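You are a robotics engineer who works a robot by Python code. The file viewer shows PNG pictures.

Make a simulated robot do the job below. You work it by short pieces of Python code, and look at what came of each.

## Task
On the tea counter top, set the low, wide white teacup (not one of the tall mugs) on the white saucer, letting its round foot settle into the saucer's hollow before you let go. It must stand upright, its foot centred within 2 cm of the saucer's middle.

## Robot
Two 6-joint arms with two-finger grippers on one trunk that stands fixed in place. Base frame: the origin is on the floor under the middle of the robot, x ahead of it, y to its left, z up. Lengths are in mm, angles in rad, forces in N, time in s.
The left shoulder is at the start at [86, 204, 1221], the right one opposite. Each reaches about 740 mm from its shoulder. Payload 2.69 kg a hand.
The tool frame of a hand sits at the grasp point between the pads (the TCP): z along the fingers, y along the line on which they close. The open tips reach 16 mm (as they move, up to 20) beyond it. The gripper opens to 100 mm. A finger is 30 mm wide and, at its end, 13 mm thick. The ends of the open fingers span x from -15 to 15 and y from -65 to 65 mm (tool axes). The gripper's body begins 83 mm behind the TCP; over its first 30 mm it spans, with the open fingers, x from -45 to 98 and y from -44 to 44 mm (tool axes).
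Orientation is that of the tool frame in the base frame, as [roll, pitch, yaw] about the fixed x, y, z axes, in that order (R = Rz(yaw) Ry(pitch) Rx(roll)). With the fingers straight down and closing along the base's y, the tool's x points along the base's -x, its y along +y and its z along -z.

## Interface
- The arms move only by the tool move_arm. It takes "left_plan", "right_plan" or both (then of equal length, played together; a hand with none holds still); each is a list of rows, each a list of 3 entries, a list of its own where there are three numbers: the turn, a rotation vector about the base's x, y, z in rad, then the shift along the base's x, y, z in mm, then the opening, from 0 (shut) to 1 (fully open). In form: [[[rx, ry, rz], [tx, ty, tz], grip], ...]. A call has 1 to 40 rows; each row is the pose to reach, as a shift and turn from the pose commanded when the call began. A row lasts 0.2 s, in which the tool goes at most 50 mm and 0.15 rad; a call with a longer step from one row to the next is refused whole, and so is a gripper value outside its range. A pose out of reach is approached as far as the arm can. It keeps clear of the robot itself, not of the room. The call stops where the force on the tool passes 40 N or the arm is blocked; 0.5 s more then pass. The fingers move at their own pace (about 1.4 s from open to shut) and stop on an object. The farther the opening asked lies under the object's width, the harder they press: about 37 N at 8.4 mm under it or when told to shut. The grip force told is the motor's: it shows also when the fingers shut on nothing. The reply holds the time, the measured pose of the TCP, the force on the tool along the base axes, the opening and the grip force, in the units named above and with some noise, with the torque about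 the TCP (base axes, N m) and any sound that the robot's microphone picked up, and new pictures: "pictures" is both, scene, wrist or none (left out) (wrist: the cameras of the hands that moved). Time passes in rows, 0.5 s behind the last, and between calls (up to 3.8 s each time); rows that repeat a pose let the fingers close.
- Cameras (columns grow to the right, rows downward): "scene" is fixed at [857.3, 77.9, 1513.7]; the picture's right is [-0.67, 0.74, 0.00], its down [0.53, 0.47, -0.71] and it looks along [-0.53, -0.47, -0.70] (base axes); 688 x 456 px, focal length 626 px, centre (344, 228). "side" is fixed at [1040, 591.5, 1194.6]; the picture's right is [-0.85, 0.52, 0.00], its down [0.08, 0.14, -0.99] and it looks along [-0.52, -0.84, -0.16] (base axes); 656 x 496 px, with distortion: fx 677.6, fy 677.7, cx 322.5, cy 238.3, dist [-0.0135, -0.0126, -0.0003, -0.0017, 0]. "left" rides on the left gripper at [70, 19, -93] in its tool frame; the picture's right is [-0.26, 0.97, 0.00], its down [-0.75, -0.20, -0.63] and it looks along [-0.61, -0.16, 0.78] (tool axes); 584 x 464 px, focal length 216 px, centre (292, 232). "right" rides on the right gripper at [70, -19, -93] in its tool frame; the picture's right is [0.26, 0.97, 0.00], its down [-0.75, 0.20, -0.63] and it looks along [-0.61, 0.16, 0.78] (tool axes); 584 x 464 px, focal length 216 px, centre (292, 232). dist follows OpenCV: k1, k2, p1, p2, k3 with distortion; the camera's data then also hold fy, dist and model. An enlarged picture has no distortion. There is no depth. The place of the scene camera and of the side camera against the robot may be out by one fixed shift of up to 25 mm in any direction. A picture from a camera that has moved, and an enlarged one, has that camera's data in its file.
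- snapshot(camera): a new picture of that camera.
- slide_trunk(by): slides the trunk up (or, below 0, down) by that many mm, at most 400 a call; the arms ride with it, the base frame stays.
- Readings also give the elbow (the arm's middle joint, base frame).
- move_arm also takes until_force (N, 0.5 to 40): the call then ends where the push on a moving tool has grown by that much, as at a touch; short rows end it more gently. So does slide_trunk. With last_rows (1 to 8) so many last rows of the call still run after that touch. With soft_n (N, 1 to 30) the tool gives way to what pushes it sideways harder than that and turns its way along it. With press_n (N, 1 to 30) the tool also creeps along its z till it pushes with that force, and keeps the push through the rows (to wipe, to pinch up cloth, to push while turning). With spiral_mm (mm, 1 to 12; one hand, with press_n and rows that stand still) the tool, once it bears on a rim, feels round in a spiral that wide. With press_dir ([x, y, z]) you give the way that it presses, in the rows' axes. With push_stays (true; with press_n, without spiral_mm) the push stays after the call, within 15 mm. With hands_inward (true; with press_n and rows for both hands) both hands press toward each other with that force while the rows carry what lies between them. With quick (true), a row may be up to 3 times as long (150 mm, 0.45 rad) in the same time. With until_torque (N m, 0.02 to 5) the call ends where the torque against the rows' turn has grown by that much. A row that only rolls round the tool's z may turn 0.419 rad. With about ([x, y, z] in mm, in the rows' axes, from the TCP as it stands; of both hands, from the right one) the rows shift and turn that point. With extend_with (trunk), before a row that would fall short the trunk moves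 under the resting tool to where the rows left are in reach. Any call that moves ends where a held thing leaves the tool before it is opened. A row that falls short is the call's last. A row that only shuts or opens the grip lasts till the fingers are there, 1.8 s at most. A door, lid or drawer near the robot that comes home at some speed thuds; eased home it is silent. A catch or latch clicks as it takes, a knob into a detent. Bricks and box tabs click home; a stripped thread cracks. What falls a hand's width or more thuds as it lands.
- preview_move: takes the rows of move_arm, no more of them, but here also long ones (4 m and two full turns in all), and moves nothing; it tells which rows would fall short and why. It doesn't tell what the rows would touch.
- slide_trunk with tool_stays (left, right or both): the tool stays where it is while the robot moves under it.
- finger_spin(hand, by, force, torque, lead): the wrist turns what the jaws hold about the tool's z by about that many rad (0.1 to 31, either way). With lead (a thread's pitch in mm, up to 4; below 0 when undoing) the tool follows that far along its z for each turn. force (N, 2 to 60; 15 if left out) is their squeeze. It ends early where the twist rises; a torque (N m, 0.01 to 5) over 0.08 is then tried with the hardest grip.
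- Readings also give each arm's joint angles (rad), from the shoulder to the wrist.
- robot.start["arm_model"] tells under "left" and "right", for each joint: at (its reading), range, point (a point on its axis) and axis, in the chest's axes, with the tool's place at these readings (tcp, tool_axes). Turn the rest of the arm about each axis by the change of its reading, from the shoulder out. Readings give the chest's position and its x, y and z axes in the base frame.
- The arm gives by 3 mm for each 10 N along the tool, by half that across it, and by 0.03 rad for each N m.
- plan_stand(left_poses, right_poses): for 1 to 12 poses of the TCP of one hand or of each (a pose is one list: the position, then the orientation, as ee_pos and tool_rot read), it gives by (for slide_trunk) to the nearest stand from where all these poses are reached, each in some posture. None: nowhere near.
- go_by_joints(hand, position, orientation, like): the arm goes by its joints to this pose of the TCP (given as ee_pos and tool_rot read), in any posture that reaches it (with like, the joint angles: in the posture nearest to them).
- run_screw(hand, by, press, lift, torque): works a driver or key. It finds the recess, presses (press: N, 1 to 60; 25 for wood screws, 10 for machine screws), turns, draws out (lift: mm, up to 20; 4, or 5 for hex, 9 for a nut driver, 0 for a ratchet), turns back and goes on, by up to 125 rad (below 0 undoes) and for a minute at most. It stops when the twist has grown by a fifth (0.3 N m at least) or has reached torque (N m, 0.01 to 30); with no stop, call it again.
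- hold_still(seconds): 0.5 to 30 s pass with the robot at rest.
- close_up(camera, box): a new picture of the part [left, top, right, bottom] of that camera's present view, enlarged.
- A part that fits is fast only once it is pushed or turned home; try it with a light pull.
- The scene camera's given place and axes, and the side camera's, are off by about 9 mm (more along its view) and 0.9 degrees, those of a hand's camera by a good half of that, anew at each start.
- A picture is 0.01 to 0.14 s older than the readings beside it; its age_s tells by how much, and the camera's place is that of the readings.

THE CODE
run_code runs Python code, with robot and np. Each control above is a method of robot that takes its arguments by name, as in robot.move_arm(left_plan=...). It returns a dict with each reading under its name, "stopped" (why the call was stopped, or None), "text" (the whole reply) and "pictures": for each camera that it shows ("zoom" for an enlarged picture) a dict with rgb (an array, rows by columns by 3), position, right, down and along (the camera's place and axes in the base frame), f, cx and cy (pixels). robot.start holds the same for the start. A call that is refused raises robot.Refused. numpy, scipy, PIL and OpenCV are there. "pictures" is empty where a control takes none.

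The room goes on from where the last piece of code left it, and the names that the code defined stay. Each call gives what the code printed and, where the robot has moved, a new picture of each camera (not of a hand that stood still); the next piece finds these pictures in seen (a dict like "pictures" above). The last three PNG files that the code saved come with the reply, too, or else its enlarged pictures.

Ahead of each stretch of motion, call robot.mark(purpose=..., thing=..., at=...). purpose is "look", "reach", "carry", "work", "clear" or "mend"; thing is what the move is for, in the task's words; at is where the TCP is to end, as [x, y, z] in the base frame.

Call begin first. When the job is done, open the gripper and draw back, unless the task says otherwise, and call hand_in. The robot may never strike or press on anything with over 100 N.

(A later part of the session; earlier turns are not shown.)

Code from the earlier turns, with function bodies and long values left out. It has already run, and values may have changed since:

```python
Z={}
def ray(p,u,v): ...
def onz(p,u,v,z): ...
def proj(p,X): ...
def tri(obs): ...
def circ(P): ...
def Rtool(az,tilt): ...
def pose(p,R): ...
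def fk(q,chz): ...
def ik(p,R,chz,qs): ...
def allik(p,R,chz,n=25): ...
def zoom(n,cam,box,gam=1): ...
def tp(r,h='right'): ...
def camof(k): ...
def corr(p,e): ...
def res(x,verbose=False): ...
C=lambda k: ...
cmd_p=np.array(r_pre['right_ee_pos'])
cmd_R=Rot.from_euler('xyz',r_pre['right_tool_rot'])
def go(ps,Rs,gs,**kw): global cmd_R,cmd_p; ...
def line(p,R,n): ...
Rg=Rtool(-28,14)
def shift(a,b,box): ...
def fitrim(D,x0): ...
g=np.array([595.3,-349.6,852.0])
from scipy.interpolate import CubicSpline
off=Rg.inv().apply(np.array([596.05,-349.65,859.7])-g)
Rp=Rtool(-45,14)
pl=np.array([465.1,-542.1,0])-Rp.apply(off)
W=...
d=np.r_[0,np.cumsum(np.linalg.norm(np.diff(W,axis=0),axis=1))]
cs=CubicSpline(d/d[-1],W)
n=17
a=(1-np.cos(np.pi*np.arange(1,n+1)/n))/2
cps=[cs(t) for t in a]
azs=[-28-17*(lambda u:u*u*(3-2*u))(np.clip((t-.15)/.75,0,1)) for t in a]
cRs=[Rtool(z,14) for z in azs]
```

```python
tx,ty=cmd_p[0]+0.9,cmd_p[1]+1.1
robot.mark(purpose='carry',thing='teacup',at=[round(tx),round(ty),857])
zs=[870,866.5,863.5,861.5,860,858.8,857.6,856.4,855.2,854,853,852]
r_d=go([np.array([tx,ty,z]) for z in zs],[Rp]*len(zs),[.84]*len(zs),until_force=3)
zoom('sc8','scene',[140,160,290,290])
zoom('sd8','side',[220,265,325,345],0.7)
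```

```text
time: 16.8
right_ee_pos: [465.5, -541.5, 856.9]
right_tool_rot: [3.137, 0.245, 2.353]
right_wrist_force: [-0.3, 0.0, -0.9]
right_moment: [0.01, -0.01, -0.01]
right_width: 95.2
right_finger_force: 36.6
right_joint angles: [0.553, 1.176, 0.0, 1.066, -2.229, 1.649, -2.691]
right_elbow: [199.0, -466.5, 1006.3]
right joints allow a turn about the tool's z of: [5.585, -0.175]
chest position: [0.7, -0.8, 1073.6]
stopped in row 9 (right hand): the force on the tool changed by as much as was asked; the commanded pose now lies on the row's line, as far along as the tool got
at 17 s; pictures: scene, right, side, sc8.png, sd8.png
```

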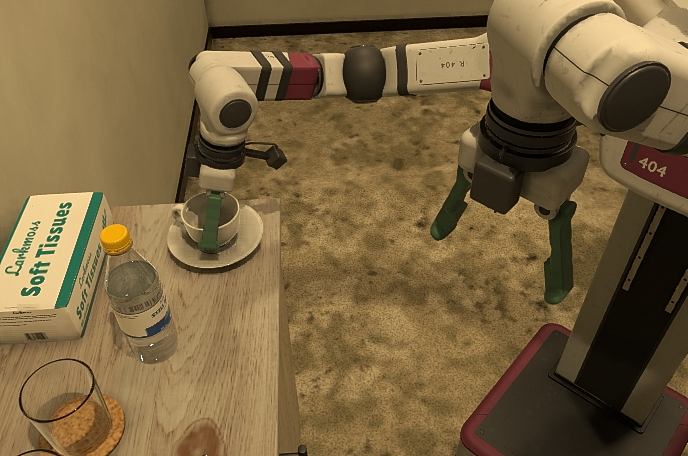

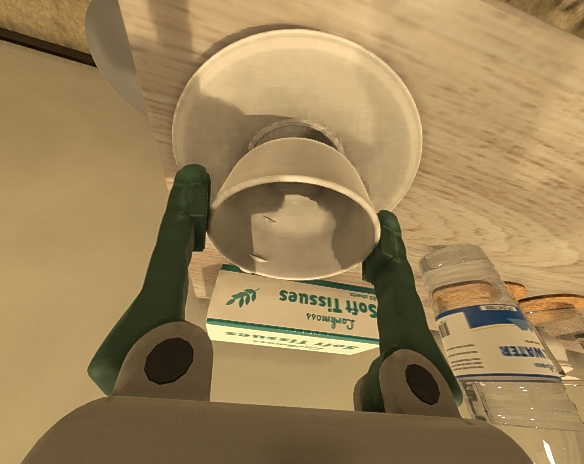

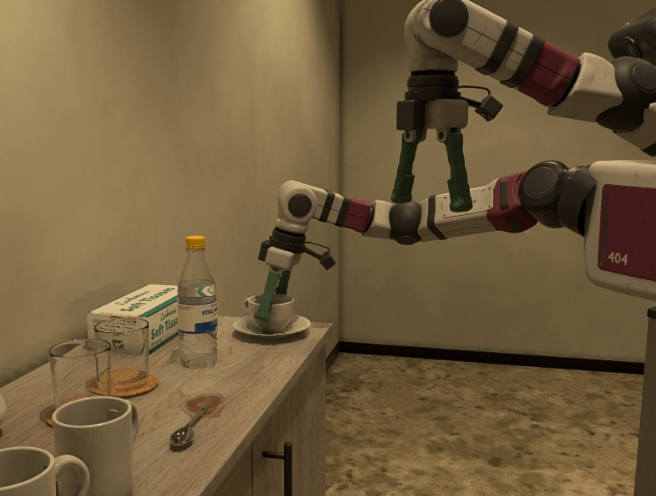

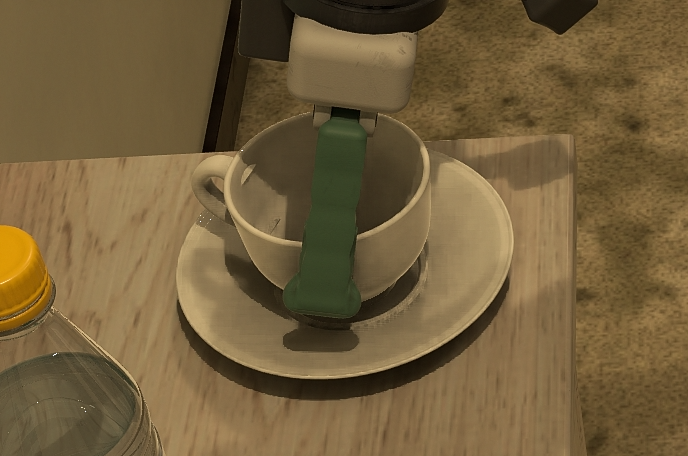

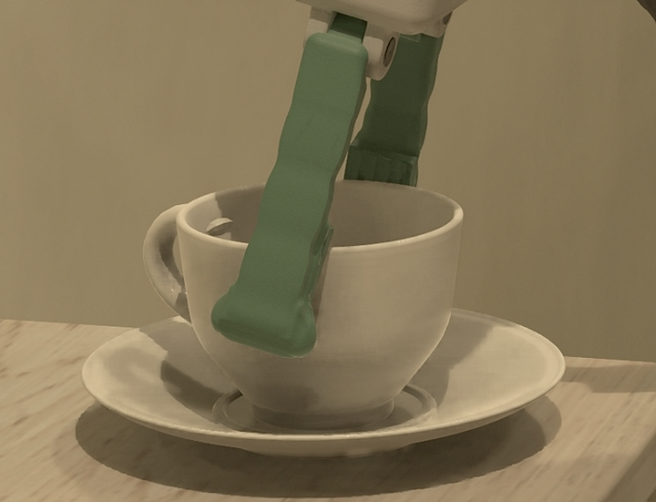

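```python
r=robot.hold_still(seconds=0.5);fz=r.get('right_mean force',r['right_wrist_force'])[2];print('fz',fz,r['right_ee_pos'])
if fz<-0.6:
    p=cmd_p+[0,0,-0.7]
    r=go([p]*3,[cmd_R]*3,[.84]*3);fz=r.get('right_mean force',r['right_wrist_force'])[2]
if fz>=-0.6:
    ztp=cmd_R.as_matrix()[:,2];end=cmd_p-ztp*60+np.array([-45,45,75])
    robot.mark(purpose='clear',thing='teacup',at=end.round().tolist())
    r=go([cmd_p.copy()],[cmd_R],[1])
zoom('sd9','side',[220,265,325,345],0.7)
```

```text
fz -1.14 [465.4, -541.4, 856.9]
time: 18.3
right_ee_pos: [464.9, -540.3, 857.4]
right_tool_rot: [3.137, 0.247, 2.353]
right_wrist_force: [-0.1, 0.3, -0.1]
right_mean force: [0.53, 0.05, -0.82]
right_moment: [0.03, 0.05, -0.02]
right_width: 95.2
right_finger_force: 36.7
right_joint angles: [0.548, 1.178, 0.0, 1.07, -2.224, 1.646, -2.69]
right_elbow: [197.2, -463.3, 1007.7]
right joints allow a turn about the tool's z of: [5.585, -0.175]
chest position: [0.5, -0.5, 1073.7]
at 18 s; pictures: scene, side, sd9.png
```

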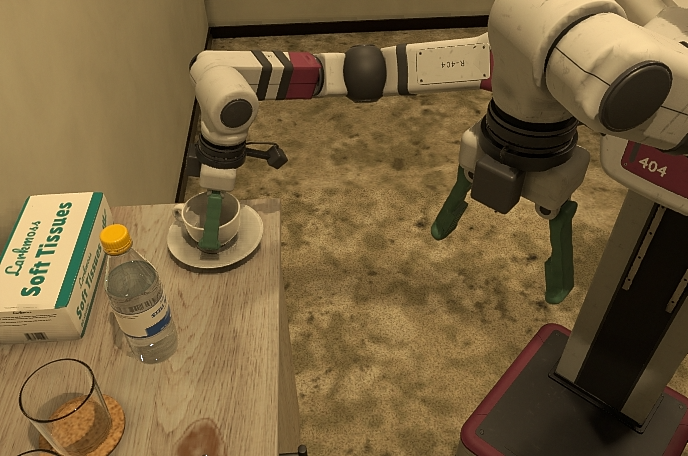

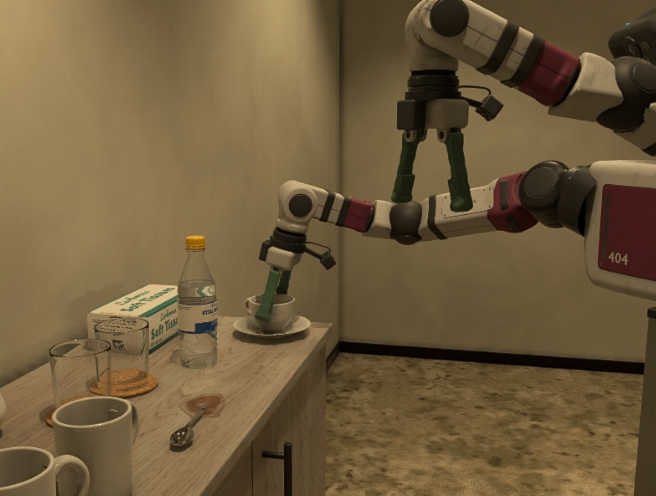

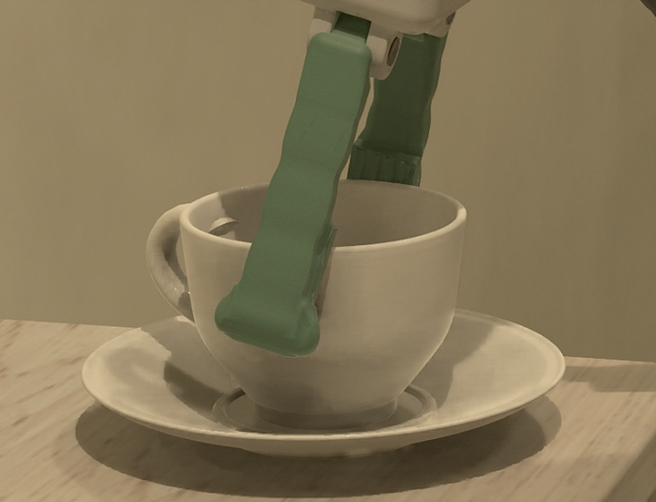

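```python
robot.mark(purpose='carry',thing='teacup',at=[465,-541,856])
p=cmd_p+[0,0,-1.5]
r=go([cmd_p+[0,0,-0.8],p],[cmd_R]*2,[.84]*2);fz=r['right_wrist_force'][2]
if fz>0.2:
    ztp=cmd_R.as_matrix()[:,2];end=cmd_p-ztp*60+np.array([-45,45,45])
    robot.mark(purpose='clear',thing='teacup',at=end.round().tolist())
    r=go([cmd_p.copy()],[cmd_R],[1])
zoom('sd10','side',[220,265,325,345],0.7)
zoom('r_cup10','right',[140,90,450,337])
```

```text
time: 18.8
right_ee_pos: [464.9, -540.4, 857.3]
right_tool_rot: [3.138, 0.247, 2.353]
right_wrist_force: [-0.7, 0.0, 2.6]
right_moment: [-0.02, 0.05, -0.01]
right_width: 95.2
right_finger_force: 36.2
right_joint angles: [0.548, 1.178, 0.0, 1.068, -2.227, 1.648, -2.691]
right_elbow: [197.2, -463.3, 1007.7]
right joints allow a turn about the tool's z of: [5.585, -0.175]
chest position: [0.3, -0.3, 1073.7]
time: 19.7
right_ee_pos: [464.1, -539.8, 854.8]
right_tool_rot: [3.138, 0.244, 2.353]
right_wrist_force: [0.1, 0.5, -0.3]
right_mean force: [0.25, 0.16, 1.08]
right_moment: [0.02, -0.03, 0.0]
right_width: 99.9
right_finger_force: 0.1
right_joint angles: [0.548, 1.175, 0.0, 1.065, -2.227, 1.646, -2.693]
right_elbow: [198.4, -465.6, 1002.6]
right joints allow a turn about the tool's z of: [5.585, -0.175]
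chest position: [0.3, -0.3, 1073.6]
at 20 s; pictures: scene, right, side, sd10.png, r_cup10.png
```

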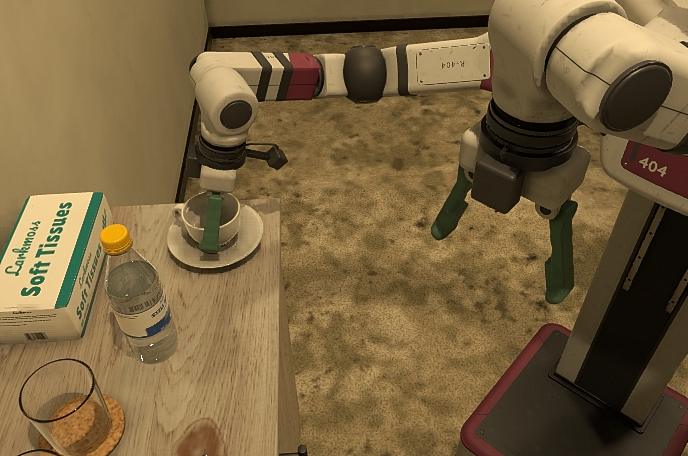

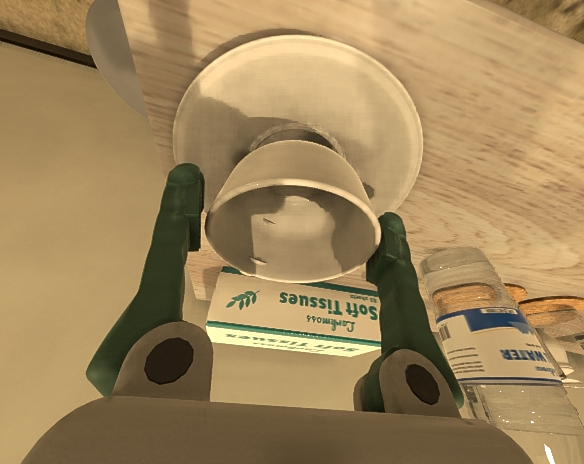

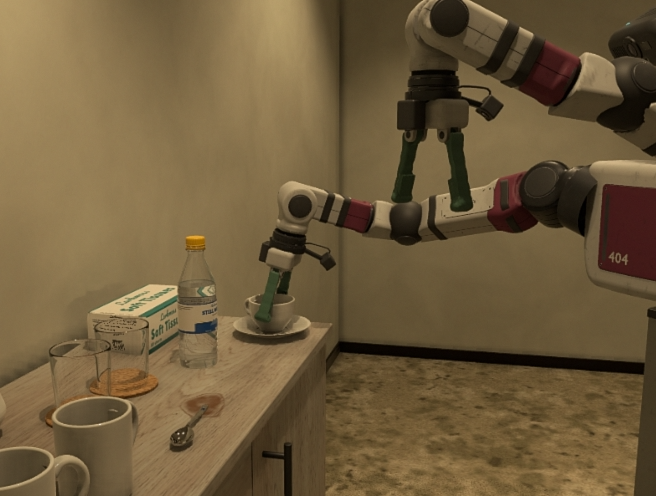

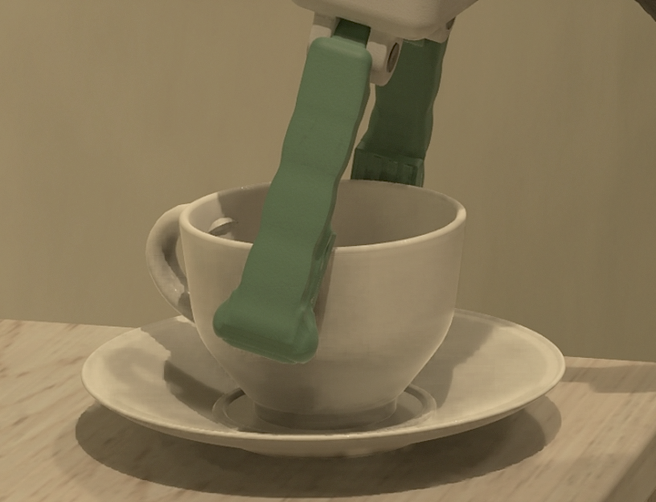

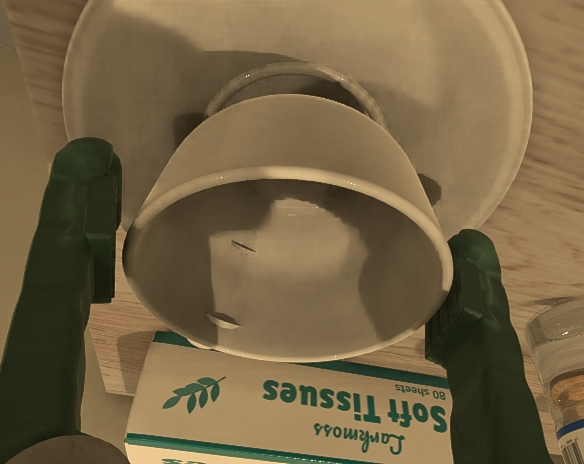

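```python
robot.mark(purpose='clear',thing='teacup',at=end.round().tolist())
st=cmd_p.copy();b=np.array([-45,45,45.])
ps=[st-ztp*d+b*k for d,k in[(5,0),(17,0),(36,0),(52,.15),(60,.45),(60,.75),(60,.93),(60,1)]]
pv=robot.preview_move(right_plan=[[[0,0,0],(p-st).tolist(),1] for p in ps])['text'];print(pv)
if 'every row' in pv:
    r=go(ps,[cmd_R]*len(ps),[1]*len(ps))
zoom('sc11','scene',[140,160,290,290])
zoom('sd11','side',[220,265,325,345],0.7)
```

```text
every row is in reach
time: 21.7
right_ee_pos: [410.3, -487.6, 958.5]
right_tool_rot: [3.138, 0.245, 2.353]
right_wrist_force: [0.5, 0.6, -0.5]
right_moment: [0.01, 0.04, 0.0]
right_width: 99.9
right_finger_force: 0.0
right_joint angles: [0.485, 1.452, 0.0, 1.47, -1.887, 1.847, -2.379]
right_elbow: [159.8, -489.0, 1064.4]
right joints allow a turn about the tool's z of: [5.236, -0.524]
chest position: [0.6, -0.5, 1073.6]
at 22 s; pictures: scene, right, side, sc11.png, sd11.png
```

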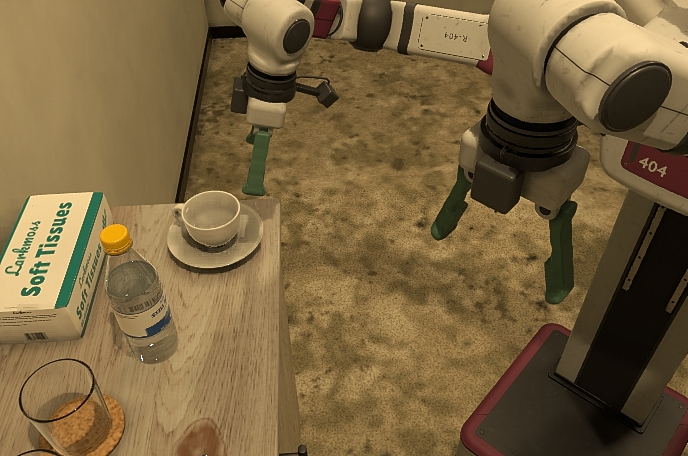

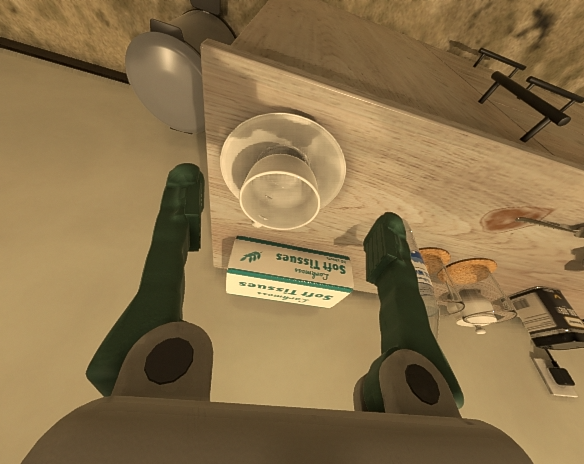

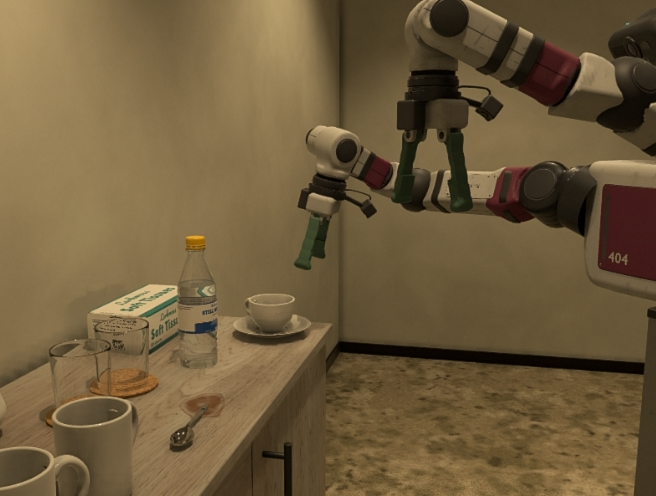

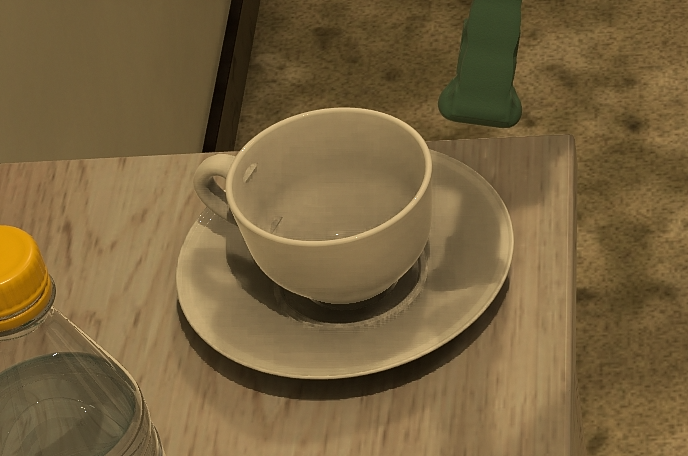

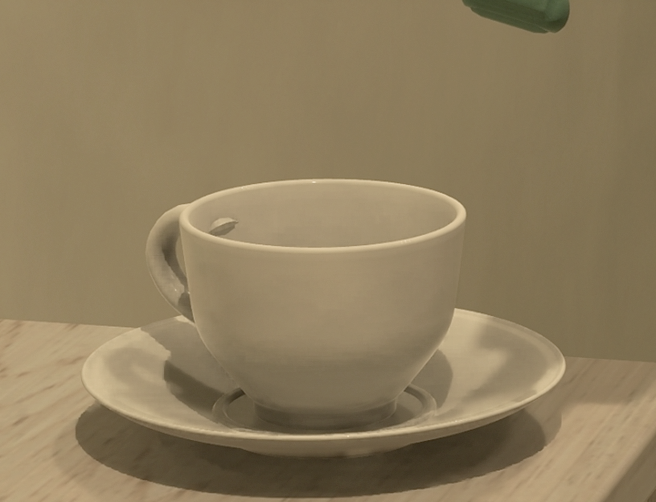

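```python
cf,e=fitrim({'sc11':[(226,185),(243,146),(290,117),(345,107),(405,122),(433,165),(415,208),(370,237),(315,246),(255,231)],
'sd11':[(180,218),(215,192),(320,179),(430,189),(467,213),(430,240),(320,254),(215,243)]},[465,-542,865])
cs_=circ(np.array([onz(C('sc11'),u,v,816.4) for u,v in[(177,275),(192,225),(215,348),(270,373),(325,379),(410,362),(480,312),(514,240),(495,187),(450,156)]]))
print(cf,e,cs_,'offset',np.linalg.norm(cf[:2]-cs_[0]))
```

```text
[ 465.048 -541.941  864.432] 1.047706042763842 (array([ 465.021, -542.075]), np.float64(74.81449007146561), np.float64(0.6446872126064341)) offset 0.13610661354006495
at 22 s; pictures: none, as the robot has not moved
```

Request:
hand_in()

```text
Handed in.
```

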